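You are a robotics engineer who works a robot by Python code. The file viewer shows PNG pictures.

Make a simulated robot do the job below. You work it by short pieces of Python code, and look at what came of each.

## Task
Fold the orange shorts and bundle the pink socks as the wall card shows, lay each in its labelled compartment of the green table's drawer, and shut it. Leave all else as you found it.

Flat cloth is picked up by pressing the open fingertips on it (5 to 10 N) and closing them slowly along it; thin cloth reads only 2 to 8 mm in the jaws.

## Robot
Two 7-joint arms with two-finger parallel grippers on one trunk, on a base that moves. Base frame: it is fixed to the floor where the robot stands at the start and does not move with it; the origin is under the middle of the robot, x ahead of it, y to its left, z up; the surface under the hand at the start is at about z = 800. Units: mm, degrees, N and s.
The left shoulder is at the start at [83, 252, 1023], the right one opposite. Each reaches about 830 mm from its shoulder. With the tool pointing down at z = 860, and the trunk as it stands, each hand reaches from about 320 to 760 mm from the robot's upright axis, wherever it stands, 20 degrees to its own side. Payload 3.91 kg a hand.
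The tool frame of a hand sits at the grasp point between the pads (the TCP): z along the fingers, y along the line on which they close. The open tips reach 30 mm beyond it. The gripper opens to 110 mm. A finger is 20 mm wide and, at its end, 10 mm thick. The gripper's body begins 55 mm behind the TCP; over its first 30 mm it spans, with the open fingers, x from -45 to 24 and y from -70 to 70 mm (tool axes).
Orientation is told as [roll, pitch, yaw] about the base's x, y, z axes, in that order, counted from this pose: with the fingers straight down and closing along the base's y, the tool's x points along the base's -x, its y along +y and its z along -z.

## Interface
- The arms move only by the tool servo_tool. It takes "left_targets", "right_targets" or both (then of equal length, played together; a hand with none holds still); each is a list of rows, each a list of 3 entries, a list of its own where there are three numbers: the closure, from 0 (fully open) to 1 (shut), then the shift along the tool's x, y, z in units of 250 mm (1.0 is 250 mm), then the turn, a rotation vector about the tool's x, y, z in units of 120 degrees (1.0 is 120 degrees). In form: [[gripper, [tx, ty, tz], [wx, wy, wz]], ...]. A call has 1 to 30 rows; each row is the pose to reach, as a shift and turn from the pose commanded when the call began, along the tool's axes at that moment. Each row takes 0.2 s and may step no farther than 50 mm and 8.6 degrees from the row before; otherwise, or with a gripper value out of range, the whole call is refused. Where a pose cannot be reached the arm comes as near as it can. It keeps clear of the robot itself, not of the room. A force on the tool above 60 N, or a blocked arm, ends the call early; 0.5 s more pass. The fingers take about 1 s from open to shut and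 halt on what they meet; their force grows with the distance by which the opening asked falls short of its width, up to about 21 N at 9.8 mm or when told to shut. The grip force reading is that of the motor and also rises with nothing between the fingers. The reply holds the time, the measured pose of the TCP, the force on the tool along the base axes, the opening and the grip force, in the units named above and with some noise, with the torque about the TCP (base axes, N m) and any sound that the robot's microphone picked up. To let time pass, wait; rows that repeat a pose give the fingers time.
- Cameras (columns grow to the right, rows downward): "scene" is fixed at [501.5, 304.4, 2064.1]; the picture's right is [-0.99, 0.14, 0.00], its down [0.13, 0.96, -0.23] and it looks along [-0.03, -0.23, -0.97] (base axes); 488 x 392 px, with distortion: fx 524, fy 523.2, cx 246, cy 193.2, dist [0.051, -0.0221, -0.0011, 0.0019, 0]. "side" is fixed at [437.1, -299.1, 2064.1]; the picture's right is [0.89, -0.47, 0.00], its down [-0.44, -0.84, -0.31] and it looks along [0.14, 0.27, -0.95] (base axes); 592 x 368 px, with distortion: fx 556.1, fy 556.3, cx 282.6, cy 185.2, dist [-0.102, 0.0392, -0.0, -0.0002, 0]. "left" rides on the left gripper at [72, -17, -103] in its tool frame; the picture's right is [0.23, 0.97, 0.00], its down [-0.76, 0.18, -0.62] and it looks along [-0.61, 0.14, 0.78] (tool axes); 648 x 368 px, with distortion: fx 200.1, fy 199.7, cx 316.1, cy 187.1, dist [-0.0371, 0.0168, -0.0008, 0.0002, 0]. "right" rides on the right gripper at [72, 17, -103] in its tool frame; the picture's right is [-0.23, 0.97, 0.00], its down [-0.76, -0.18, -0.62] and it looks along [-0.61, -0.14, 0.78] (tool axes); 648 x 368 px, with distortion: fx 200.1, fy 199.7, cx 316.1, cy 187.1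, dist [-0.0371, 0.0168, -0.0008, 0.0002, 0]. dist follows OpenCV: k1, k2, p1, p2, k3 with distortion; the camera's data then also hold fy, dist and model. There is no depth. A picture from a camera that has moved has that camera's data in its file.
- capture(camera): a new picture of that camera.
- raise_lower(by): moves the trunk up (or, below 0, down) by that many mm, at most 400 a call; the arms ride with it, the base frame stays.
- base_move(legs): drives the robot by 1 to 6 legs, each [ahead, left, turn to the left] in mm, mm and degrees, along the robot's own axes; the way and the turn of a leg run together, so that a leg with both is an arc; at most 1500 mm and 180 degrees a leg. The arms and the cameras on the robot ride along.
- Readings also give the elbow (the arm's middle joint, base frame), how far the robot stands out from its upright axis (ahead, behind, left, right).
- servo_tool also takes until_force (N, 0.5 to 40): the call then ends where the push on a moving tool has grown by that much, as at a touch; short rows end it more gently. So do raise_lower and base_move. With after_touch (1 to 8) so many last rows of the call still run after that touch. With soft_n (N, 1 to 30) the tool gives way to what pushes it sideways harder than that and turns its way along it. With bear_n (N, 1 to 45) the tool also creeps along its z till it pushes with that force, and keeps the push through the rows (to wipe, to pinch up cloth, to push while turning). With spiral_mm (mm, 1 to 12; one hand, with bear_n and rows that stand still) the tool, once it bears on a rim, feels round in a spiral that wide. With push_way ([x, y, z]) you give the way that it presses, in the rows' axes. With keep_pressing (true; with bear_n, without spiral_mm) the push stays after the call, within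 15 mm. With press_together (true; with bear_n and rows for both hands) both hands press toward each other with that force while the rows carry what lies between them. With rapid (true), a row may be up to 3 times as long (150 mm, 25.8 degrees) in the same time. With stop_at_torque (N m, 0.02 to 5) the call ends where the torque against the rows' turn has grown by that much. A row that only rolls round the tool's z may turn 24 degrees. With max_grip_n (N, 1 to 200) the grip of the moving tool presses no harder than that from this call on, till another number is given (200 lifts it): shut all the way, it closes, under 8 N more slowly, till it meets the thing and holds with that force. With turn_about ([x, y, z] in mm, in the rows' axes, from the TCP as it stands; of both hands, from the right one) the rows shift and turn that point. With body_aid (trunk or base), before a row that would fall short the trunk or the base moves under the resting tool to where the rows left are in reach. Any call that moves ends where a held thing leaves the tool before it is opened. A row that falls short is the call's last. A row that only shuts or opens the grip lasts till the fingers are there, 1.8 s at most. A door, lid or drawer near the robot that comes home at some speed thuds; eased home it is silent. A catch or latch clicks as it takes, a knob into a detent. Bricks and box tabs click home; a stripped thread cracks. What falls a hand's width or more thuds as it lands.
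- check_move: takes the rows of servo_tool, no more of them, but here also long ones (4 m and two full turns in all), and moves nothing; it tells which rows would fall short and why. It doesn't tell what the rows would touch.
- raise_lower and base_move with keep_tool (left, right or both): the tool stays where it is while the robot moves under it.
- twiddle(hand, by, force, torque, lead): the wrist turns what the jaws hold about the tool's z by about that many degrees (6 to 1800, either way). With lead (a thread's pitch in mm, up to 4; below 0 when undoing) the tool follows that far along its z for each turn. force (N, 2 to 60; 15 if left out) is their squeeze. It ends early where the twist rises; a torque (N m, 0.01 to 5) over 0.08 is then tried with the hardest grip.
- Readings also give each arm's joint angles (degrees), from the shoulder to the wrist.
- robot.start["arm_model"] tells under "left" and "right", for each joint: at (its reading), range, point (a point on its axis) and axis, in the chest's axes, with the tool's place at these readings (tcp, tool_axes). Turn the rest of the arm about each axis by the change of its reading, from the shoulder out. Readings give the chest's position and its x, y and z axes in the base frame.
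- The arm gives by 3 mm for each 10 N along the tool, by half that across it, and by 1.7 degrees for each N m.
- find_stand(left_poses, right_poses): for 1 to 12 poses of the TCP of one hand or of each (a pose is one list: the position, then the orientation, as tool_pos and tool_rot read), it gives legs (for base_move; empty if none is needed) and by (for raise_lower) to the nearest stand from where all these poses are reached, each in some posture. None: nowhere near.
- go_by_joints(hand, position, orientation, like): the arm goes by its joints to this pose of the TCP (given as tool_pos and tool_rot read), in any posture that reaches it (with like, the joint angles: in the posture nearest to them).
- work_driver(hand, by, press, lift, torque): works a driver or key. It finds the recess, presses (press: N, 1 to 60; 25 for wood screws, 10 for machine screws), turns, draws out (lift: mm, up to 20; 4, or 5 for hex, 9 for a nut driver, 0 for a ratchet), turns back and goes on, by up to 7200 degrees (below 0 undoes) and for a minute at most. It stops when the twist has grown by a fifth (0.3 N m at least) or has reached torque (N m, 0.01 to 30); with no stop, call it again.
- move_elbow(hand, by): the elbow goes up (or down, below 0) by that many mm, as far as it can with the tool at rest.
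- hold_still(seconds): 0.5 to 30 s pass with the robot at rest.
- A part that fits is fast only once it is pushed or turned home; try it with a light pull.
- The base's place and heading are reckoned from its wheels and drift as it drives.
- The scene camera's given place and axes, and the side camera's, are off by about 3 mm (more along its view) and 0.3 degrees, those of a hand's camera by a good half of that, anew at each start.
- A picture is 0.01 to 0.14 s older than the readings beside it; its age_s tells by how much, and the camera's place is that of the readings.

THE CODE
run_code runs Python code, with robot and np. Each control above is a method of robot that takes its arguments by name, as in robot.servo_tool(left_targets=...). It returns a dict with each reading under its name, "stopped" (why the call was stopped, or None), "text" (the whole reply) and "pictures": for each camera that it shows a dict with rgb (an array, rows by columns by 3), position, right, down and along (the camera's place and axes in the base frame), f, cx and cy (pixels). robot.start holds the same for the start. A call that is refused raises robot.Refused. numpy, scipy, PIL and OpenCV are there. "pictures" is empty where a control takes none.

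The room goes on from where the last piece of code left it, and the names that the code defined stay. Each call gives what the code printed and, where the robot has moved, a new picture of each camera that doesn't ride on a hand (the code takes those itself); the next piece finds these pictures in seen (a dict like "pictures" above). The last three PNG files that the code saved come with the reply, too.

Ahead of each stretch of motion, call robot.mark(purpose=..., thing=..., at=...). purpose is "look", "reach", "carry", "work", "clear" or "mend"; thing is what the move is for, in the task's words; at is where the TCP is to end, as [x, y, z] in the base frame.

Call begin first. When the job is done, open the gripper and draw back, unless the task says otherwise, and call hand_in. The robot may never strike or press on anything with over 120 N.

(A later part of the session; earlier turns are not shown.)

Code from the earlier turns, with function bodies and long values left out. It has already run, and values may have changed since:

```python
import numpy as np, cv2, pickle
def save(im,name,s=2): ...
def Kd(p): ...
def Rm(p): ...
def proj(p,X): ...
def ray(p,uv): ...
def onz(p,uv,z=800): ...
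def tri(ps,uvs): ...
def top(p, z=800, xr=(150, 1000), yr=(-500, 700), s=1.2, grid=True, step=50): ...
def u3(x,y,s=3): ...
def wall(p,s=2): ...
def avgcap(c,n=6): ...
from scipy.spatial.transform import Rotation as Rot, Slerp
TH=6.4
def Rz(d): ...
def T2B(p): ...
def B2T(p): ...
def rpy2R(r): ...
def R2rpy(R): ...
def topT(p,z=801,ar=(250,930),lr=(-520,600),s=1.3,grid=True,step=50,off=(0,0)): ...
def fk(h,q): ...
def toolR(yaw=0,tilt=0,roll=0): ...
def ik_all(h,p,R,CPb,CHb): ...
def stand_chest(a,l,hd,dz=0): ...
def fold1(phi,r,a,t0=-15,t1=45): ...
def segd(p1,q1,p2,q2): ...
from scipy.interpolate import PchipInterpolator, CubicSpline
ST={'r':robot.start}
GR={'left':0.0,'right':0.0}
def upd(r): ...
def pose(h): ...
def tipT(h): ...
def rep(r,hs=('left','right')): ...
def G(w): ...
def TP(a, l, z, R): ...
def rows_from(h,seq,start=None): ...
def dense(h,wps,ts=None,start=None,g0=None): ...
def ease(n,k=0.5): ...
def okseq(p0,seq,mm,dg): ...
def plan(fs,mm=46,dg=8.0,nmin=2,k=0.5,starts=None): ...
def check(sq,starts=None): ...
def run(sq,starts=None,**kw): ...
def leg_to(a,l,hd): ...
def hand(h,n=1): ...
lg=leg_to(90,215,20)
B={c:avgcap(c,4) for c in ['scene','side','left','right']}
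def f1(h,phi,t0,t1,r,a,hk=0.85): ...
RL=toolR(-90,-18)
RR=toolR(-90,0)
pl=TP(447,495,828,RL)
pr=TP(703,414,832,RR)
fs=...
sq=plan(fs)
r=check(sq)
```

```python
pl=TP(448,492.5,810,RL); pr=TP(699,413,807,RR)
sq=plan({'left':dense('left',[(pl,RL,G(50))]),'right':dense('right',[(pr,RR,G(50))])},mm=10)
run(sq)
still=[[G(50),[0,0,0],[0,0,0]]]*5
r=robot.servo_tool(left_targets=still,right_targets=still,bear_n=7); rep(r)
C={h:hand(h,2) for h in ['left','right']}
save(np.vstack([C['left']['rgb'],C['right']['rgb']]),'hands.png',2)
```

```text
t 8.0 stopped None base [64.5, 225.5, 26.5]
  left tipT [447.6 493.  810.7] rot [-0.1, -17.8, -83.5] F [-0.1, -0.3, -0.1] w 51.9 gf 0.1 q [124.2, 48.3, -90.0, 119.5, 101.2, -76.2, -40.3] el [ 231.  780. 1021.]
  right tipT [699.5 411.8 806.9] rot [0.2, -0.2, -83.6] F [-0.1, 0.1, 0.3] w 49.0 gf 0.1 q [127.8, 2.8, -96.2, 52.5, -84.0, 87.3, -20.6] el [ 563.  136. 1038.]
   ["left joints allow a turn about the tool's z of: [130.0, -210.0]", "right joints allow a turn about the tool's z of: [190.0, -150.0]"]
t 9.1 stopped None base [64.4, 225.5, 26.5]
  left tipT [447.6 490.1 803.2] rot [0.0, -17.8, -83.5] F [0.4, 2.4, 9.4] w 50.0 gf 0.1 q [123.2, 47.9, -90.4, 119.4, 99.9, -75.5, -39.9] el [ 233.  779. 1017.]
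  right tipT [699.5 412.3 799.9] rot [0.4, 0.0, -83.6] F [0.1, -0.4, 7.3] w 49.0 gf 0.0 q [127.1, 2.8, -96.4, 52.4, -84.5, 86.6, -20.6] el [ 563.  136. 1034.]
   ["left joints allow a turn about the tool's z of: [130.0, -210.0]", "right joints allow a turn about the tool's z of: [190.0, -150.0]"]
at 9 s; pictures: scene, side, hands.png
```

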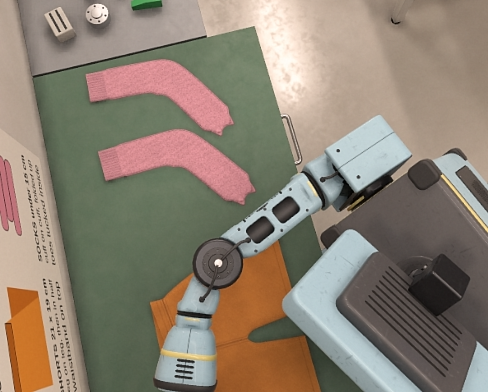

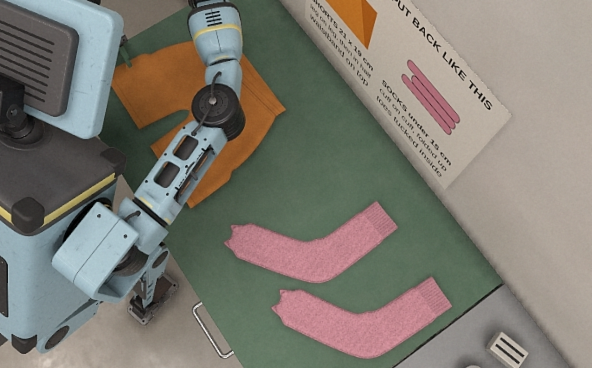

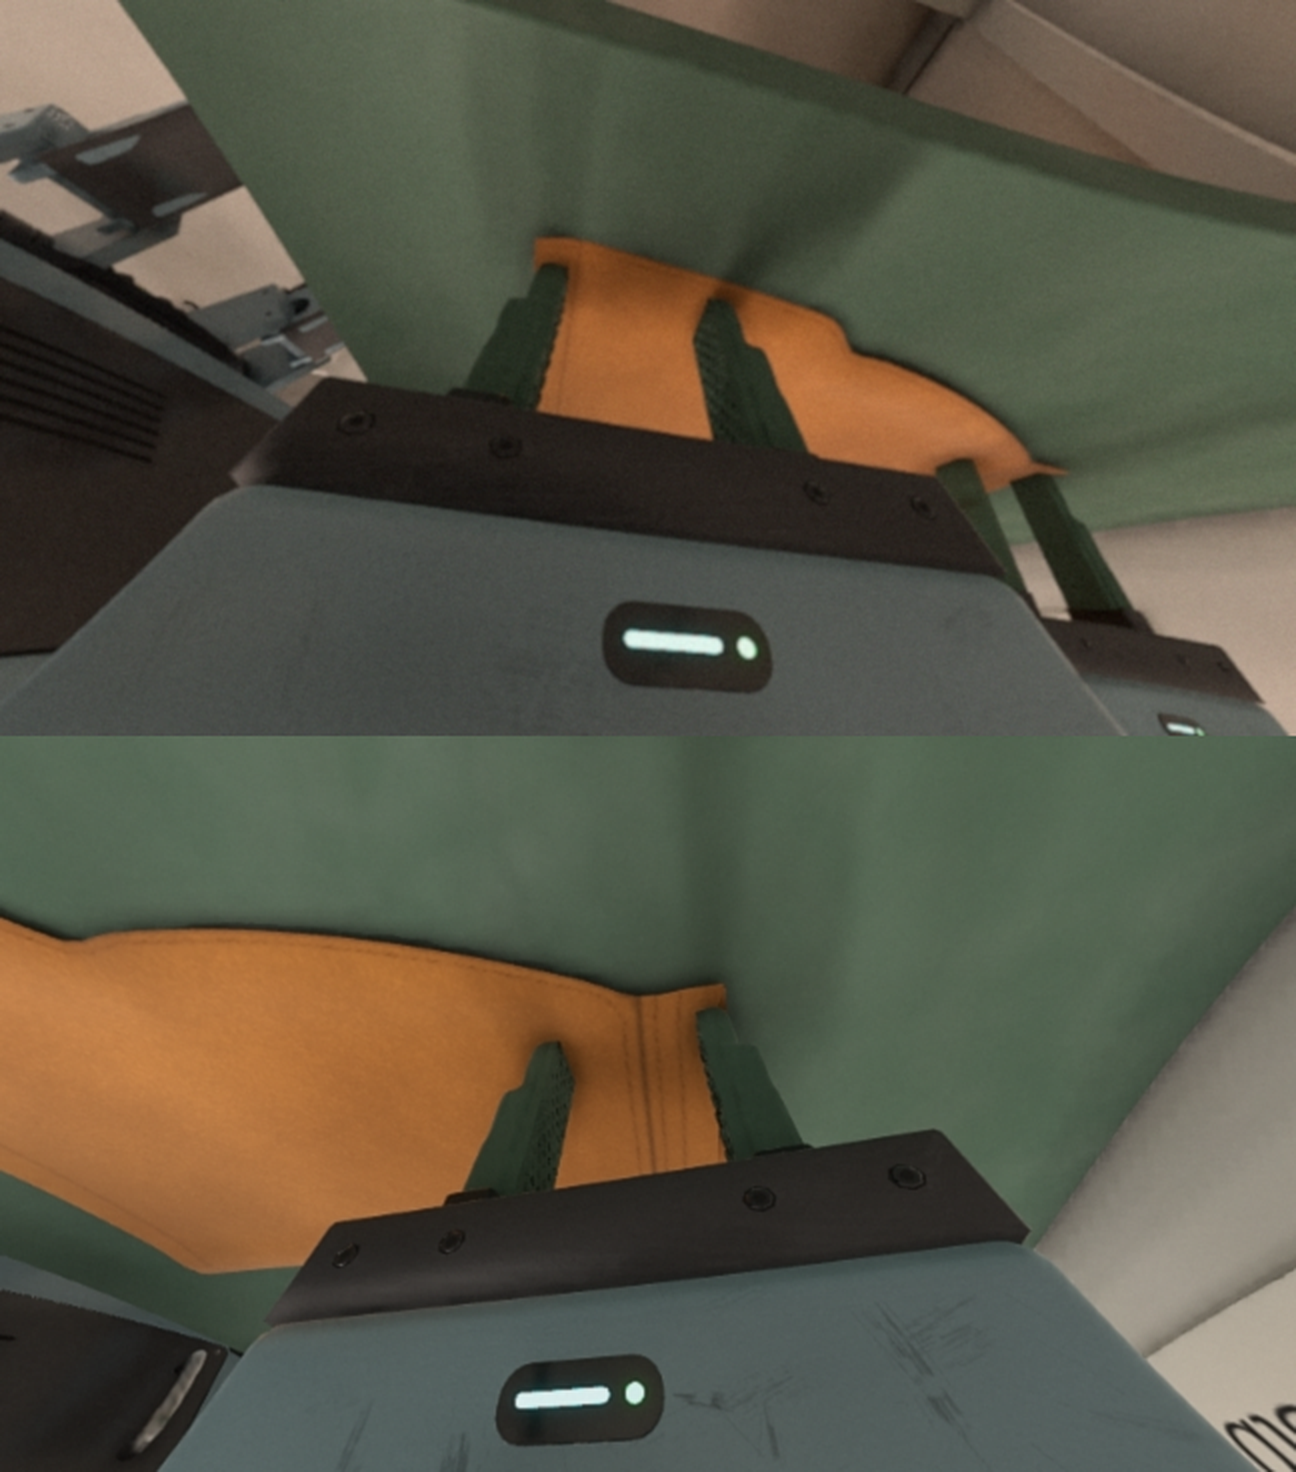

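```python
def pinch_rows(w0,dy=0,n=11,hold=2):
    rows=[[G(w0*(1-(i+1)/n)),[0,dy*(i+1)/n/250,0],[0,0,0]] for i in range(n)]
    return rows+[rows[-1]]*hold
robot.mark(purpose='work',thing='orange shorts',at=[float(x) for x in TP(470,490,803,RL)])
r=robot.servo_tool(left_targets=pinch_rows(50,22),right_targets=pinch_rows(50,-22),bear_n=7); rep(r)
GR['left']=GR['right']=1.0
C={h:hand(h,2) for h in ['left','right']}
save(np.vstack([C['left']['rgb'],C['right']['rgb']]),'hands.png',2)
```

```text
t 12.1 stopped None base [64.4, 225.5, 26.5]
  left tipT [468.9 489.8 803.5] rot [-0.3, -18.0, -83.4] F [-1.6, -1.0, 6.1] w 7.4 gf 19.6 q [122.8, 45.1, -89.8, 114.5, 100.8, -76.2, -42.1] el [ 248.  771. 1015.]
  right tipT [678.4 412.2 800.2] rot [0.7, -0.1, -83.7] F [1.3, -0.4, 6.8] w 8.9 gf 21.3 q [127.6, 4.8, -96.4, 59.8, -84.9, 86.1, -15.1] el [ 567.  125. 1037.]
   ["left joints allow a turn about the tool's z of: [130.0, -240.0]", "right joints allow a turn about the tool's z of: [190.0, -150.0]"]
at 12 s; pictures: scene, side, hands.png
```

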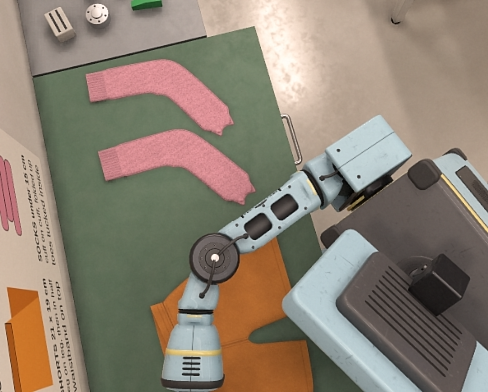

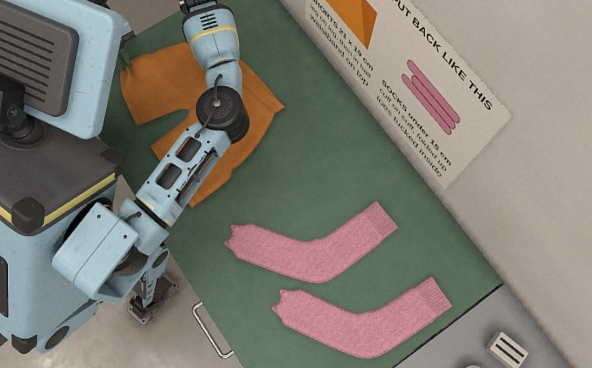

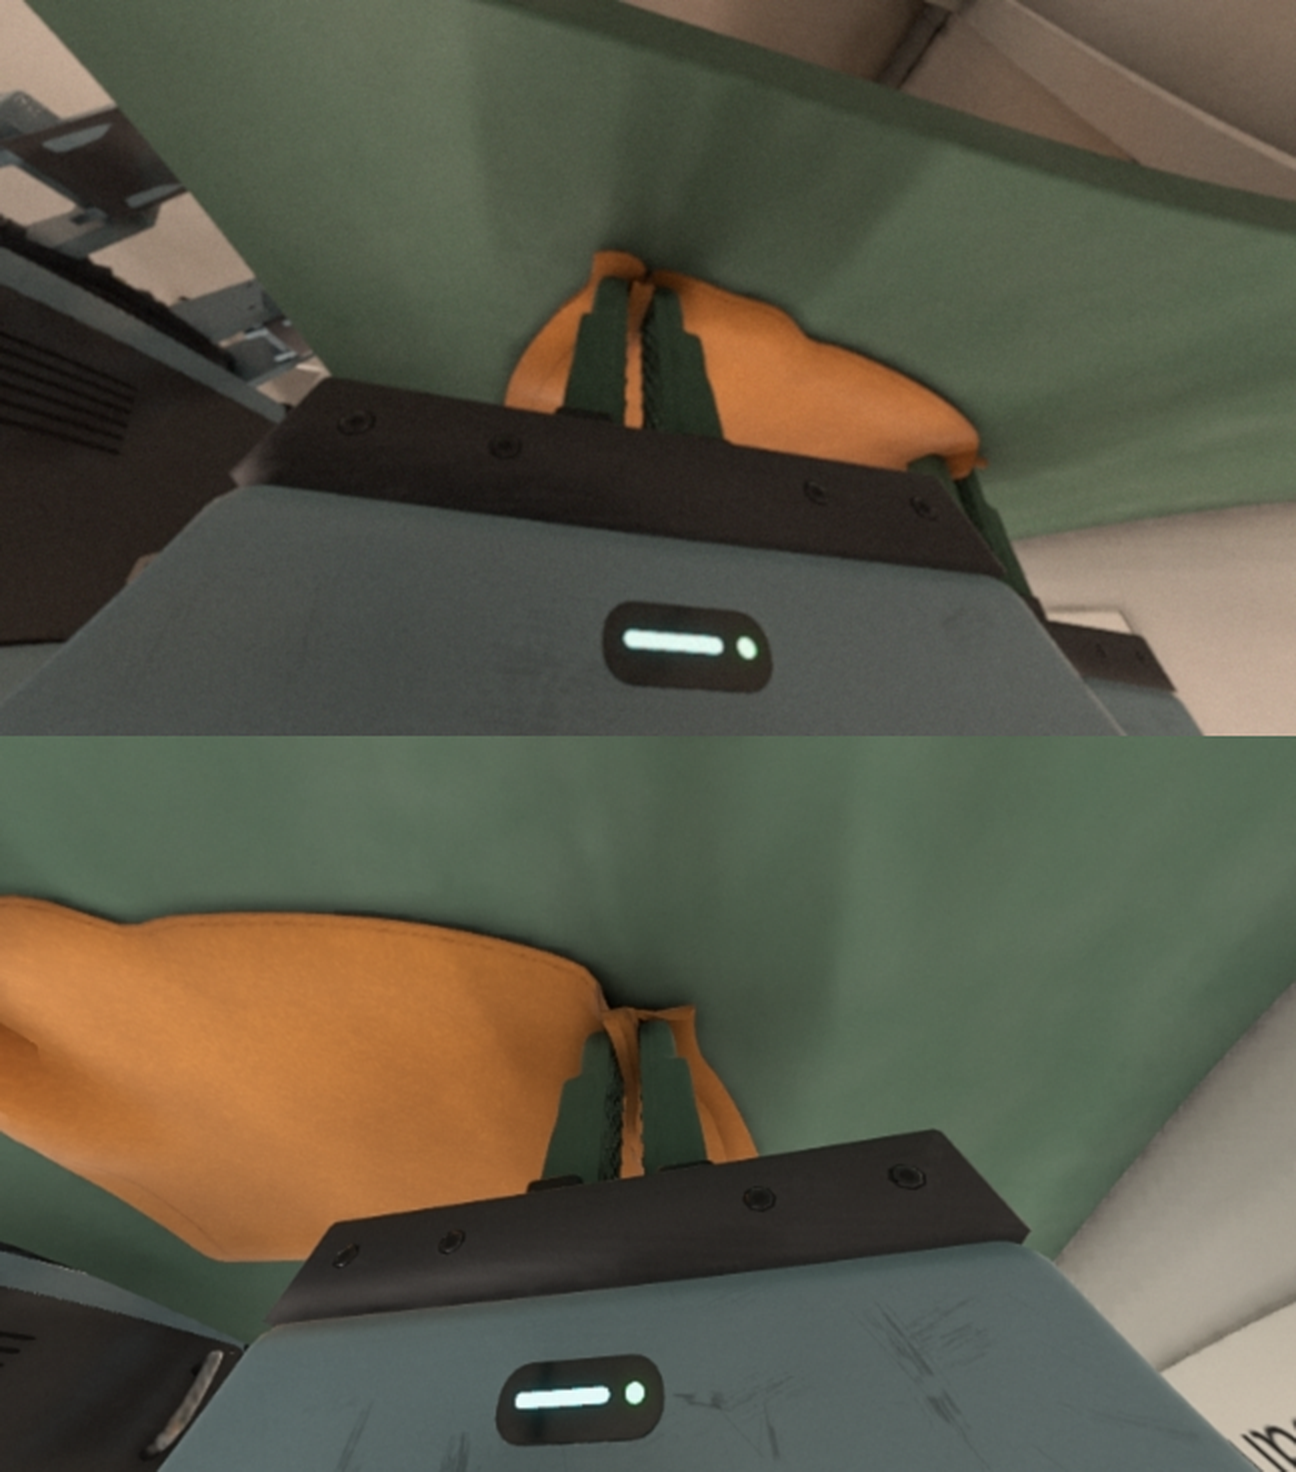

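```python
def arc(h,phi,t0,t1,r,a,hk=0.88,lc=290,z0=803):
    R=toolR(-90,t0+(t1-t0)*phi/180)
    return TP(a,lc+r*np.cos(np.radians(phi)),z0+hk*r*np.sin(np.radians(phi)),R),R,1.0
phs=[12,30,50,70,85,100]
fs={'left':dense('left',[arc('left',p,-18,22,200,469) for p in phs],ts=[0]+phs),
    'right':dense('right',[arc('right',p,0,45,122,678) for p in phs],ts=[0]+phs)}
sq=plan(fs,mm=30); r=check(sq)
if 'short' not in r['text']:
    robot.mark(purpose='work',thing='orange shorts',at=[float(x) for x in sq['left'][-1][0]])
    run(sq)
    C={h:hand(h,2) for h in ['left','right','side','scene']}
    save(np.vstack([C['left']['rgb'],C['right']['rgb']]),'hands.png',2)
    save(np.hstack([topT(C[c],ar=(330,800),lr=(0,560),s=1.6) for c in ['side','scene']]),'a.png',1)
```

```text
check 15 rows: every row is in reach
t 15.6 stopped None base [64.4, 225.5, 26.5]
  left tipT [469.3 255.1 972.1] rot [0.1, 4.4, -83.4] F [0.3, 0.3, -0.8] w 4.8 gf 13.3 q [149.9, -4.4, -84.6, 91.9, 114.4, -96.5, -12.0] el [ 379.  532. 1167.]
  right tipT [678.  269.5 904.8] rot [-0.8, 24.7, -83.8] F [0.1, 0.5, 0.3] w 8.6 gf 20.8 q [128.7, 44.8, -81.9, 97.8, -77.9, 77.0, -16.3] el [ 568. -104. 1046.]
   ["left joints allow a turn about the tool's z of: [160.0, -120.0]", "right joints allow a turn about the tool's z of: [190.0, -150.0]"]
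at 16 s; pictures: scene, side, hands.png, a.png
```

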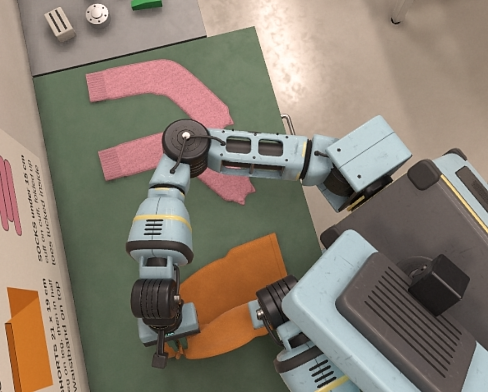

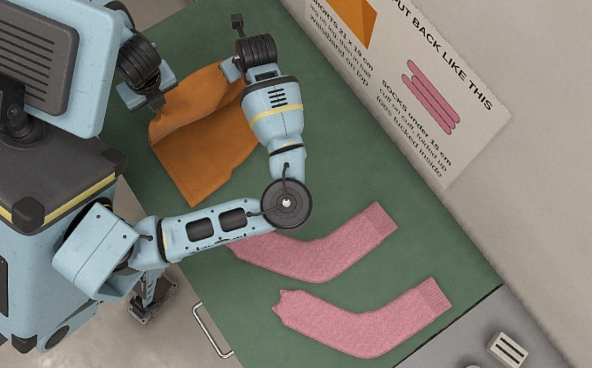

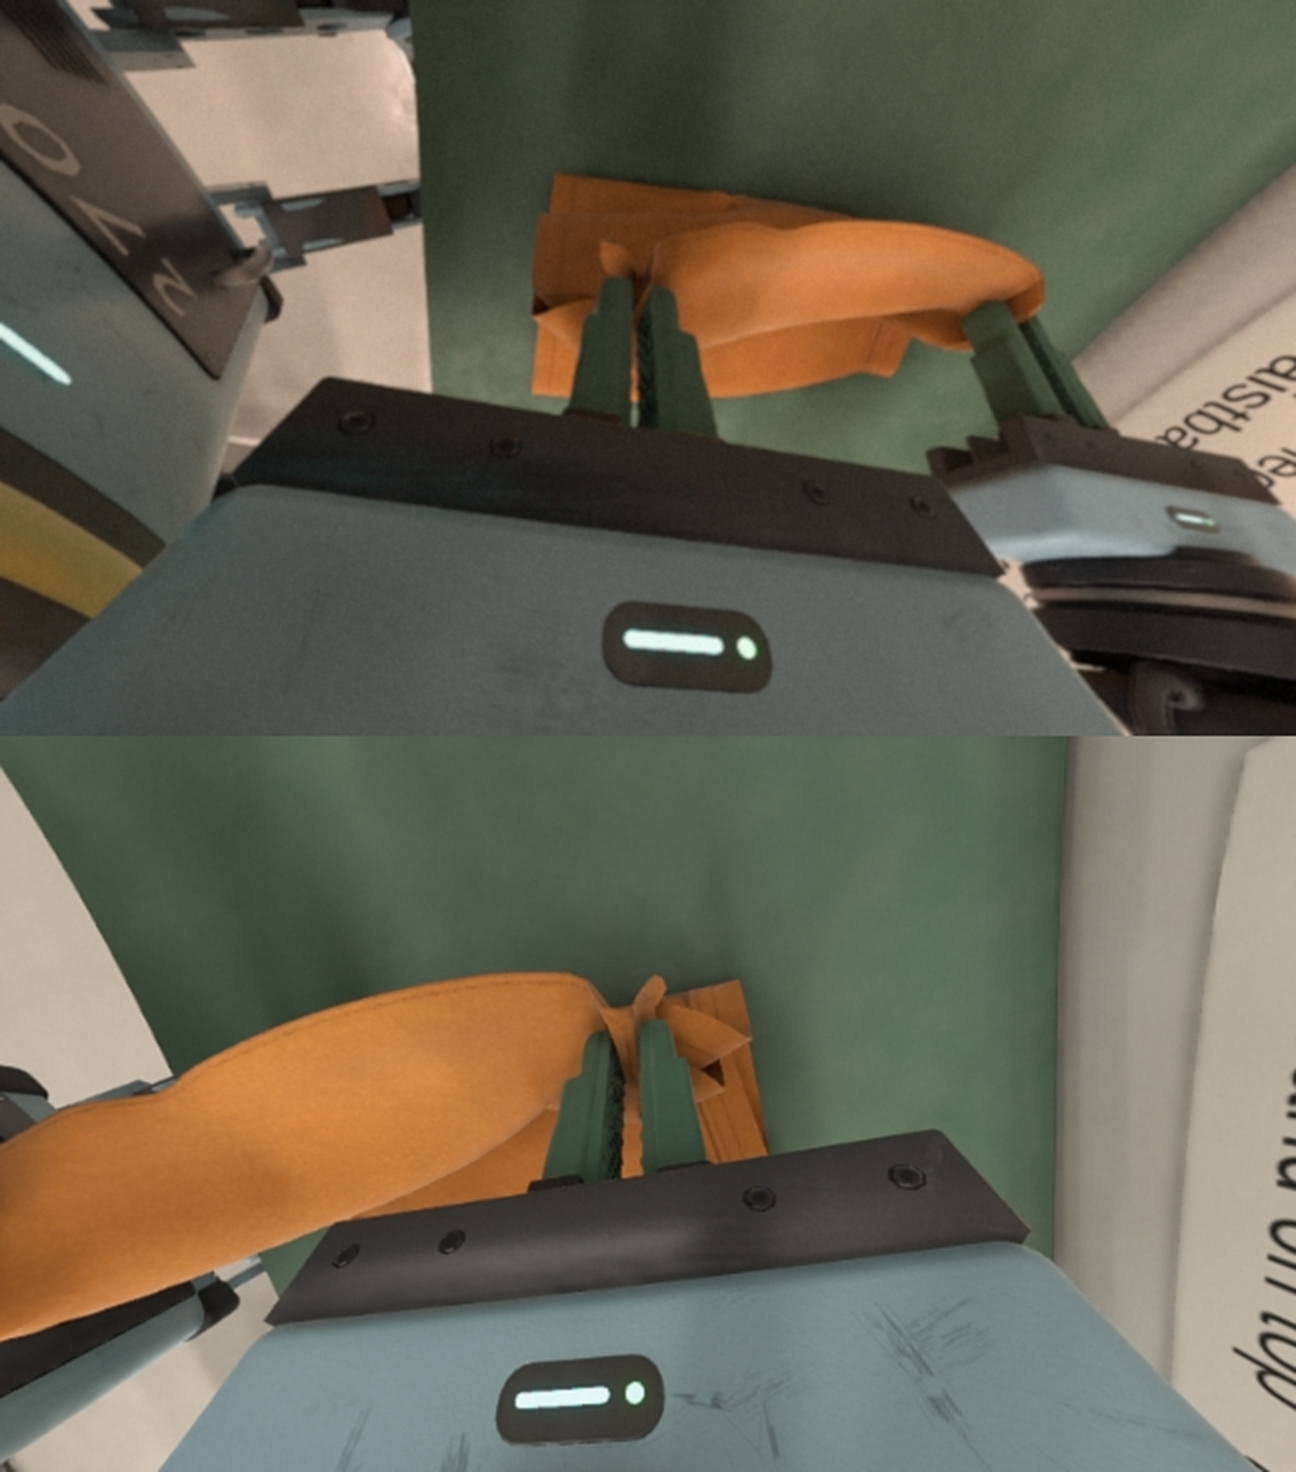

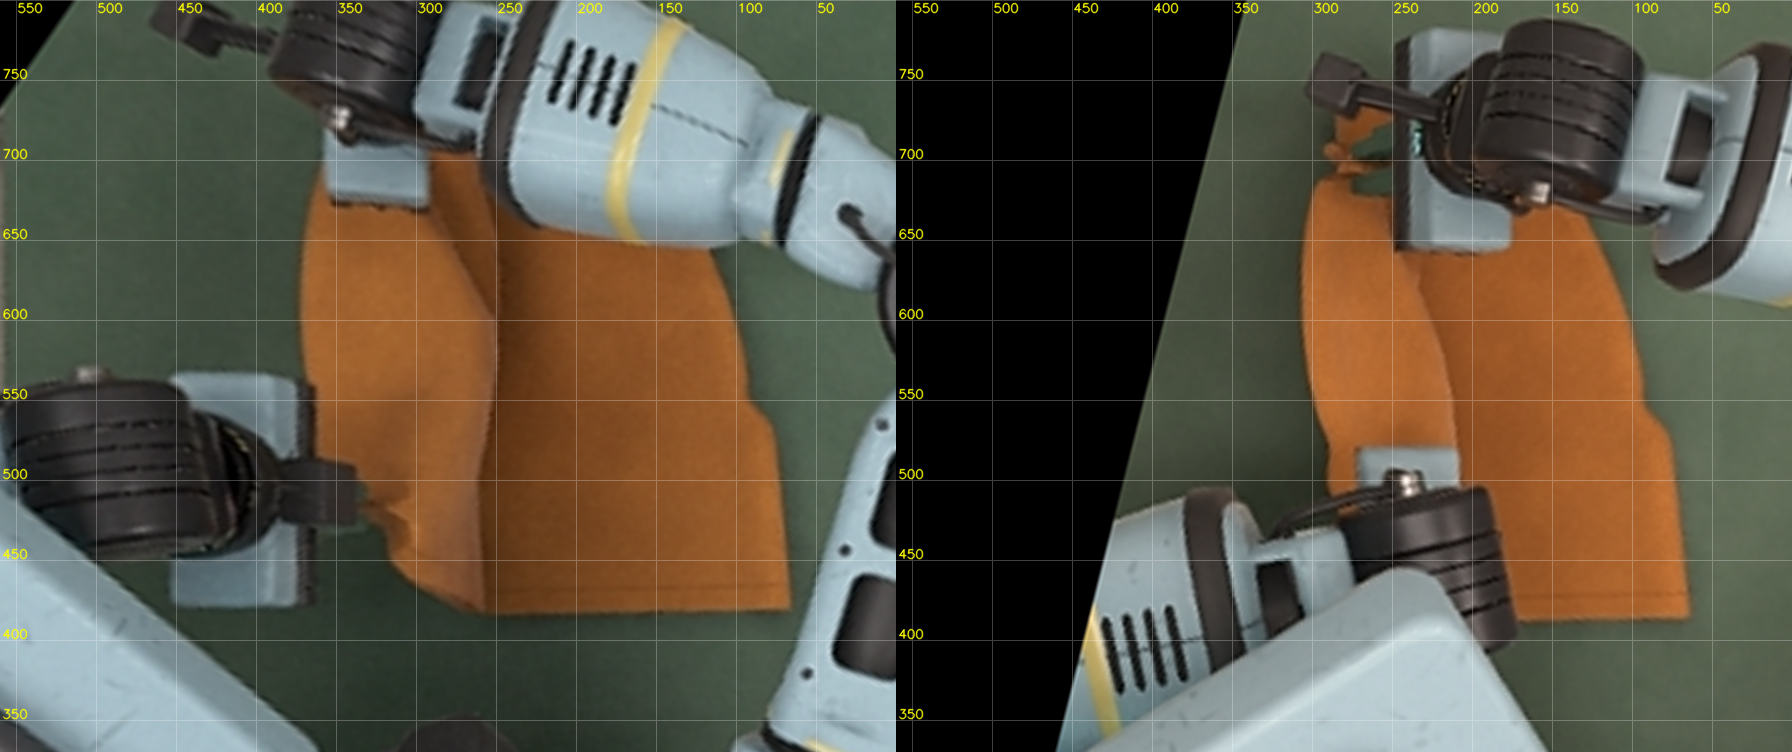

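```python
lg=leg_to(95,15,8); print(lg)
robot.mark(purpose='work',thing='orange shorts',at=[float(x) for x in pose('left')[0]])
r=robot.base_move(legs=[lg],keep_tool='both'); rep(r)
def arc2(h,phi,t0,t1,r,a,hk=0.88,lc=290,z0=803,zend=815,p0=100):
    f=(phi-p0)/(180-p0)
    R=toolR(-90,t0+(t1-t0)*f)
    return TP(a,lc+r*np.cos(np.radians(phi)),z0+(zend-z0)*f+hk*r*np.sin(np.radians(phi)),R),R,1.0
for tl,tr in [(30,50),(40,50),(50,55)]:
    sq={'left':[arc2('left',p,4,tl,200,469) for p in range(110,181,10)],'right':[arc2('right',p,25,tr,122,678) for p in range(110,181,10)]}
    check(sq)
C={h:hand(h,2) for h in ['left','right','side','scene']}
save(np.vstack([C['left']['rgb'],C['right']['rgb']]),'hands.png',2)
```

```text
[-43.40985036644678, -197.6665739415218, -12.1]
t 20.6 stopped None base [92.5, 41.4, 15.9]
  left tipT [469.6 252.3 971.8] rot [0.2, 4.4, -83.3] F [0.1, -0.1, -0.4] w 4.8 gf 13.2 q [148.1, 38.9, -85.0, 119.4, 114.5, -101.9, -16.3] el [ 358.  518. 1137.]
  right tipT [678.  268.5 904.9] rot [-0.6, 25.2, -83.9] F [-0.1, 0.1, -0.2] w 8.6 gf 21.1 q [129.9, -4.6, -82.8, 53.0, -79.5, 75.6, -23.0] el [ 535.  -94. 1058.]
   ['cut short: leg 1']
check 8 rows: every row is in reach
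check 8 rows: every row is in reach
check 8 rows: left hand would fall short: row 6, 7, 8 (row 6: the arm would meet the robot's body; short by 4.0 mm and 1.0 degrees; no clear posture reaches the last pose from here; it does with the base -71.0 mm ahead and -71.0 to the left; it does with the tool turned by [-15.0, -2.0, 0.0] degrees about the base axes; with body_aid the robot looks for a place from which the rows are in reach)
at 21 s; pictures: scene, side, hands.png
```

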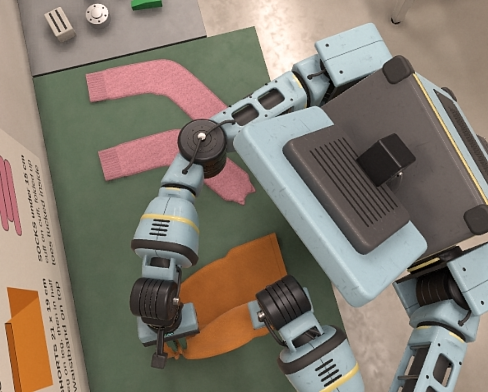

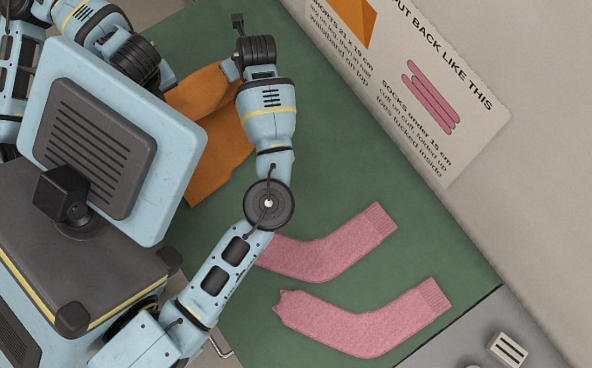

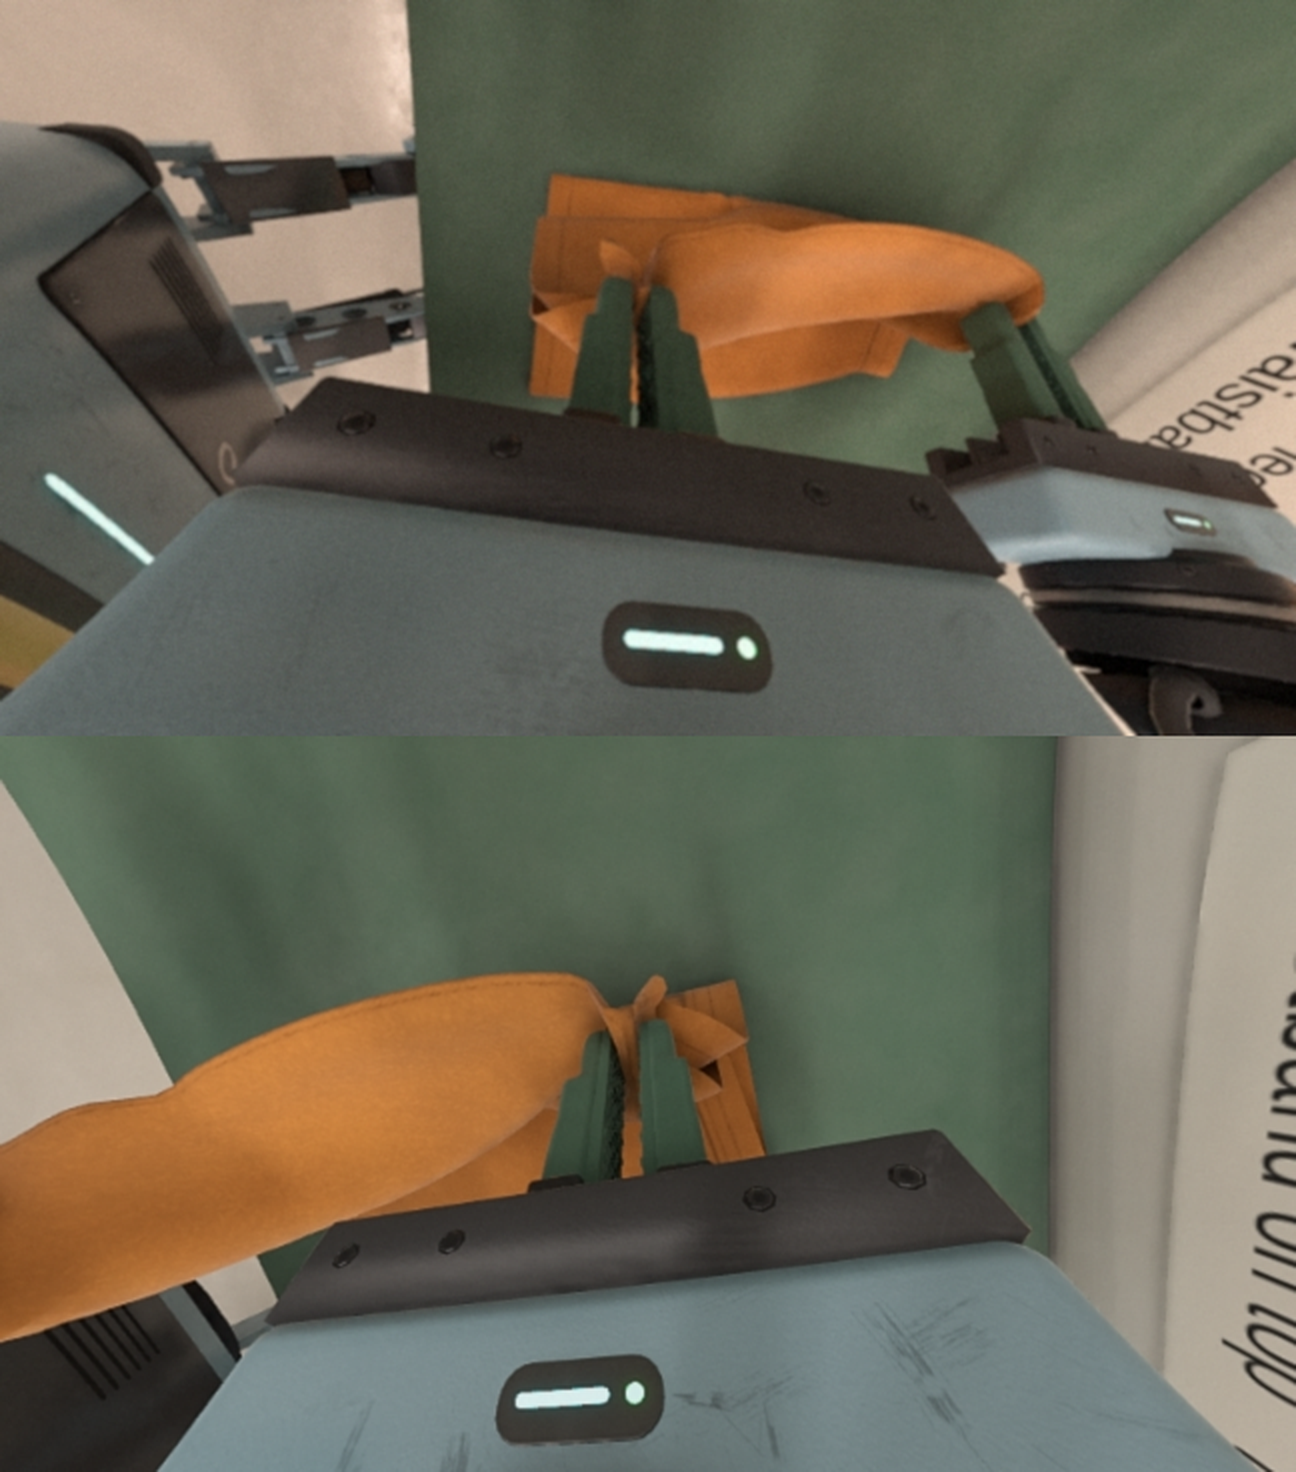

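```python
def wp(a,l,z,yaw,tilt,g=1.0,roll=0):
    R=toolR(yaw,tilt,roll); return TP(a,l,z,R),R,g
Lw=[wp(469,195,962,-90,20),wp(469,140,922,-90,34),wp(469,108,872,-90,40)]
Rw=[wp(678,232,902,-90,38),wp(678,198,880,-90,50),wp(678,178,852,-90,55)]
ts=[0,1,2,3]
sq=plan({'left':dense('left',Lw,ts),'right':dense('right',Rw,ts)},mm=28); r=check(sq)
def look(cs=('left','right'),name='hands.png'):
    global C
    C={h:hand(h,2) for h in ['left','right','side','scene']}
    save(np.vstack([C[c]['rgb'] for c in cs]),name,2)
if 'short' not in r['text']:
    robot.mark(purpose='work',thing='orange shorts',at=[float(x) for x in sq['left'][-1][0]])
    run(sq); look()
    save(np.hstack([topT(C[c],ar=(330,800),lr=(-50,450),s=1.8) for c in ['side','scene']]),'a.png',1)
```

```text
check 11 rows: every row is in reach
t 24.5 stopped None base [92.5, 41.3, 15.9]
  left tipT [468.7 108.3 872.4] rot [0.2, 39.9, -83.4] F [0.3, -0.2, 0.0] w 4.8 gf 13.0 q [142.8, -8.8, -101.6, 98.2, 108.7, -113.6, 3.6] el [ 457.  266. 1119.]
  right tipT [677.7 178.  852.5] rot [0.3, 54.9, -83.4] F [-0.2, -0.2, 0.3] w 8.6 gf 21.2 q [108.4, 26.6, -74.3, 88.5, -80.7, 47.4, -29.7] el [ 537. -276.  945.]
   ["left joints allow a turn about the tool's z of: [170.0, 0.0]", "right joints allow a turn about the tool's z of: [280.0, -140.0]"]
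at 24 s; pictures: scene, side, hands.png, a.png
```

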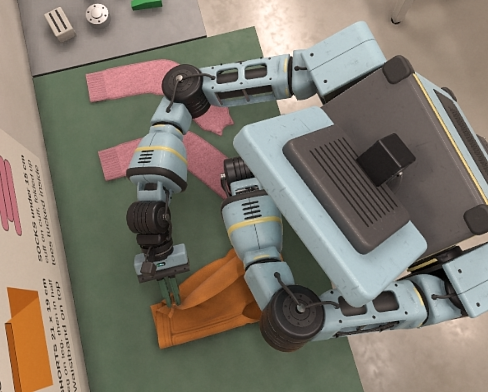

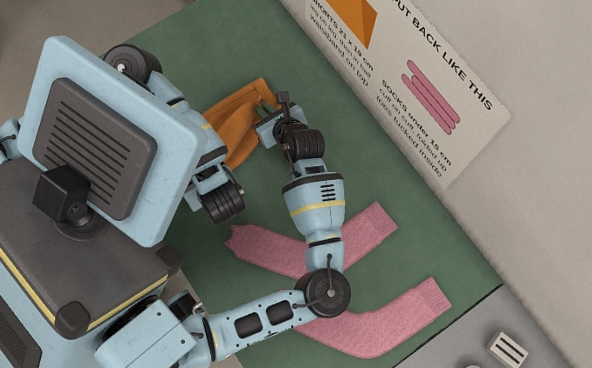

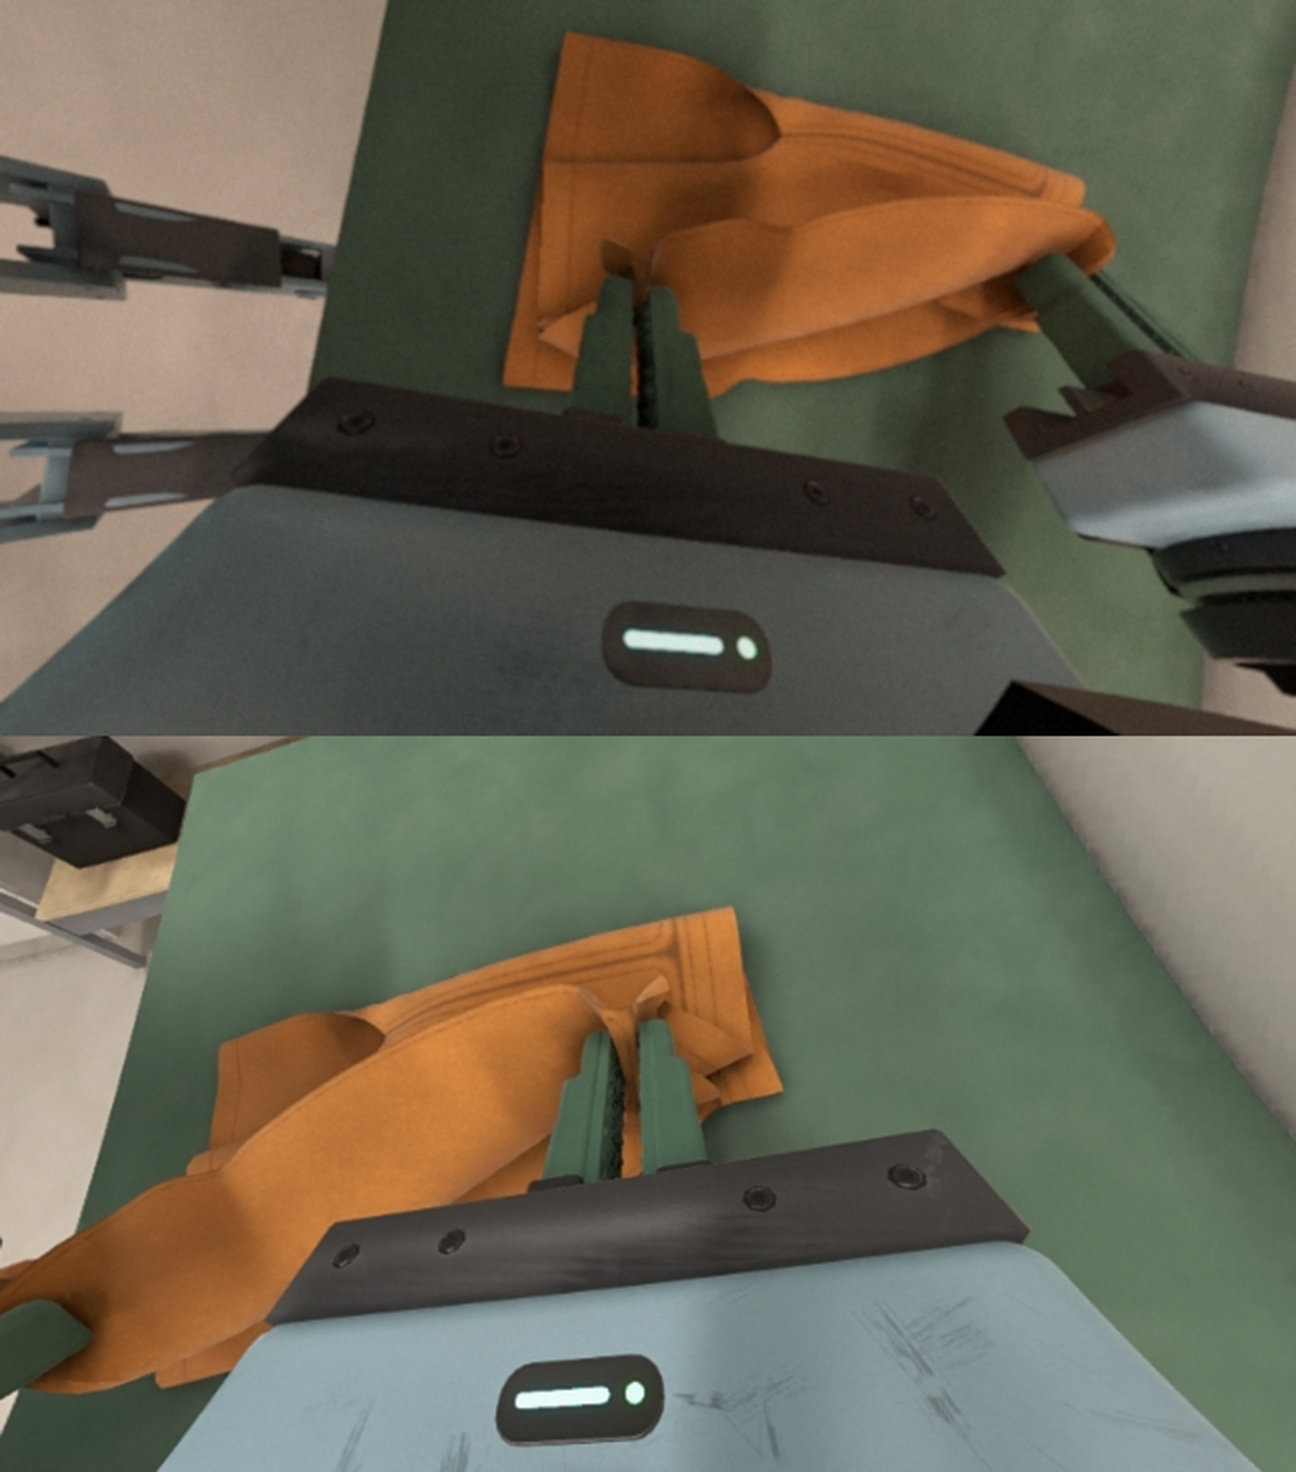

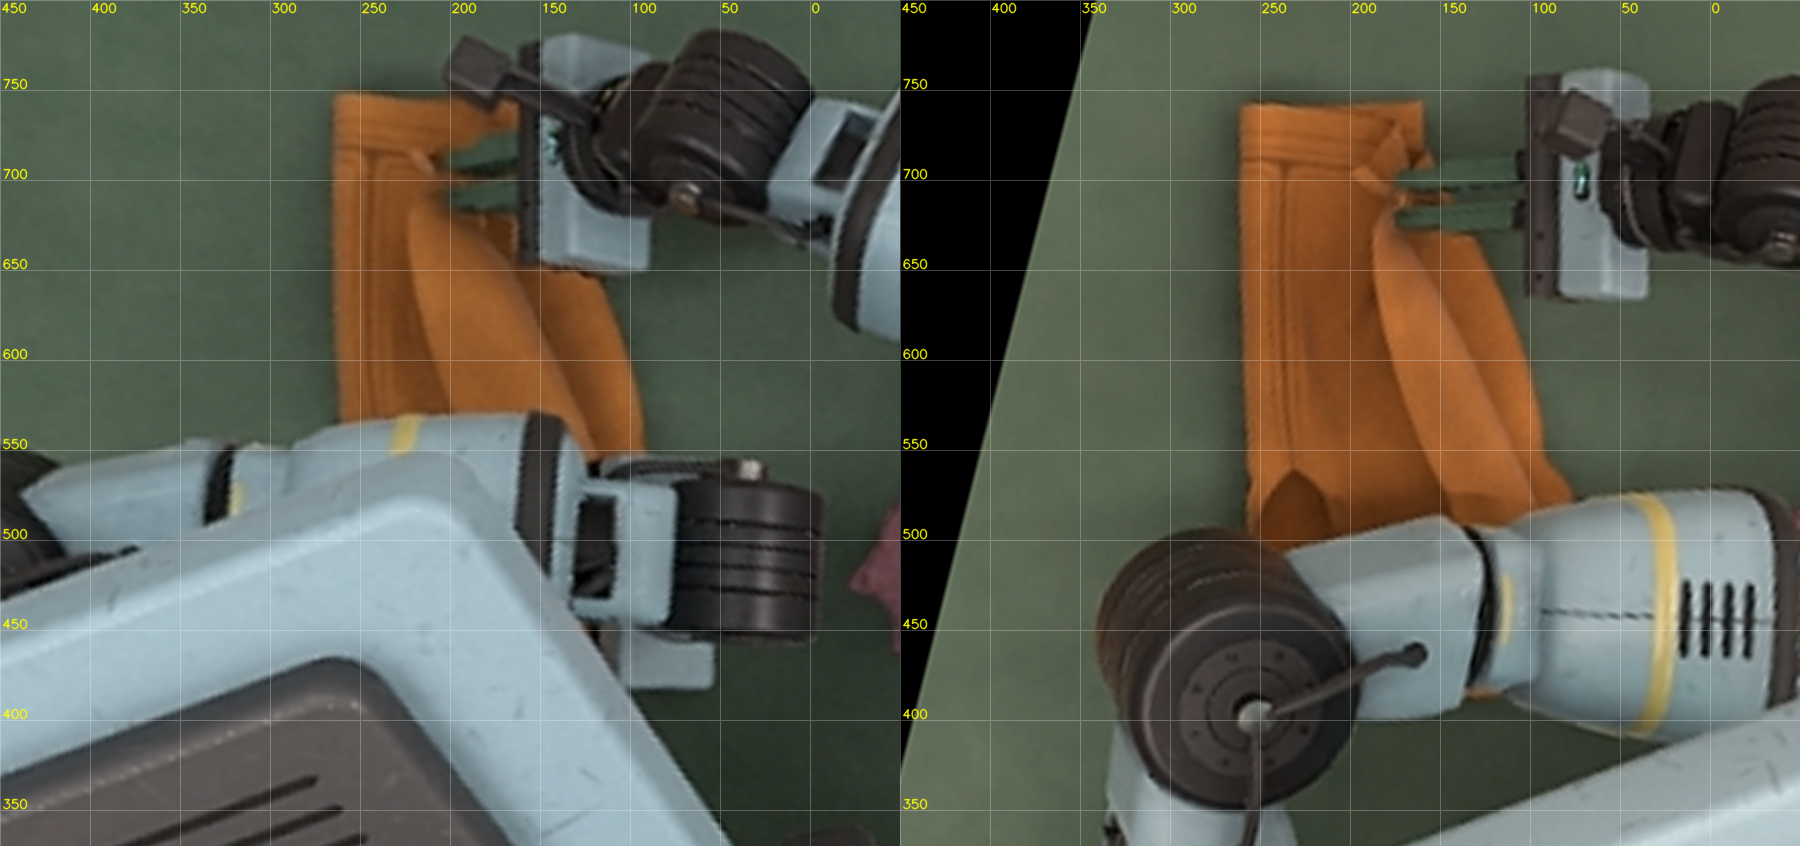

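```python
Lw=[wp(469,150,860,-90,43)]
Rw=[wp(678,220,850,-90,60)]
sq=plan({'left':dense('left',Lw),'right':dense('right',Rw)},mm=12); r=check(sq)
if 'short' not in r['text']:
    robot.mark(purpose='work',thing='orange shorts',at=[float(x) for x in sq['left'][-1][0]])
    run(sq); look()
    save(np.hstack([topT(C[c],ar=(330,800),lr=(-50,400),s=1.5,z=808) for c in ['side','scene','left']]),'a.png',1)
```

```text
check 5 rows: every row is in reach
t 26.1 stopped None base [92.5, 41.3, 15.9]
  left tipT [468.9 150.3 859.6] rot [-0.5, 43.1, -83.9] F [-0.1, 0.0, -0.1] w 4.8 gf 12.9 q [149.0, -6.4, -110.7, 103.7, 111.7, -106.3, 0.9] el [ 447.  280. 1149.]
  right tipT [677.5 219.8 850. ] rot [-0.2, 60.2, -83.8] F [-0.3, -0.5, 0.1] w 8.6 gf 20.6 q [105.8, 21.2, -73.2, 83.9, -80.5, 42.7, -32.4] el [ 539. -245.  928.]
   ["left joints allow a turn about the tool's z of: [170.0, -80.0]", "right joints allow a turn about the tool's z of: [290.0, -140.0]"]
at 26 s; pictures: scene, side, hands.png
```

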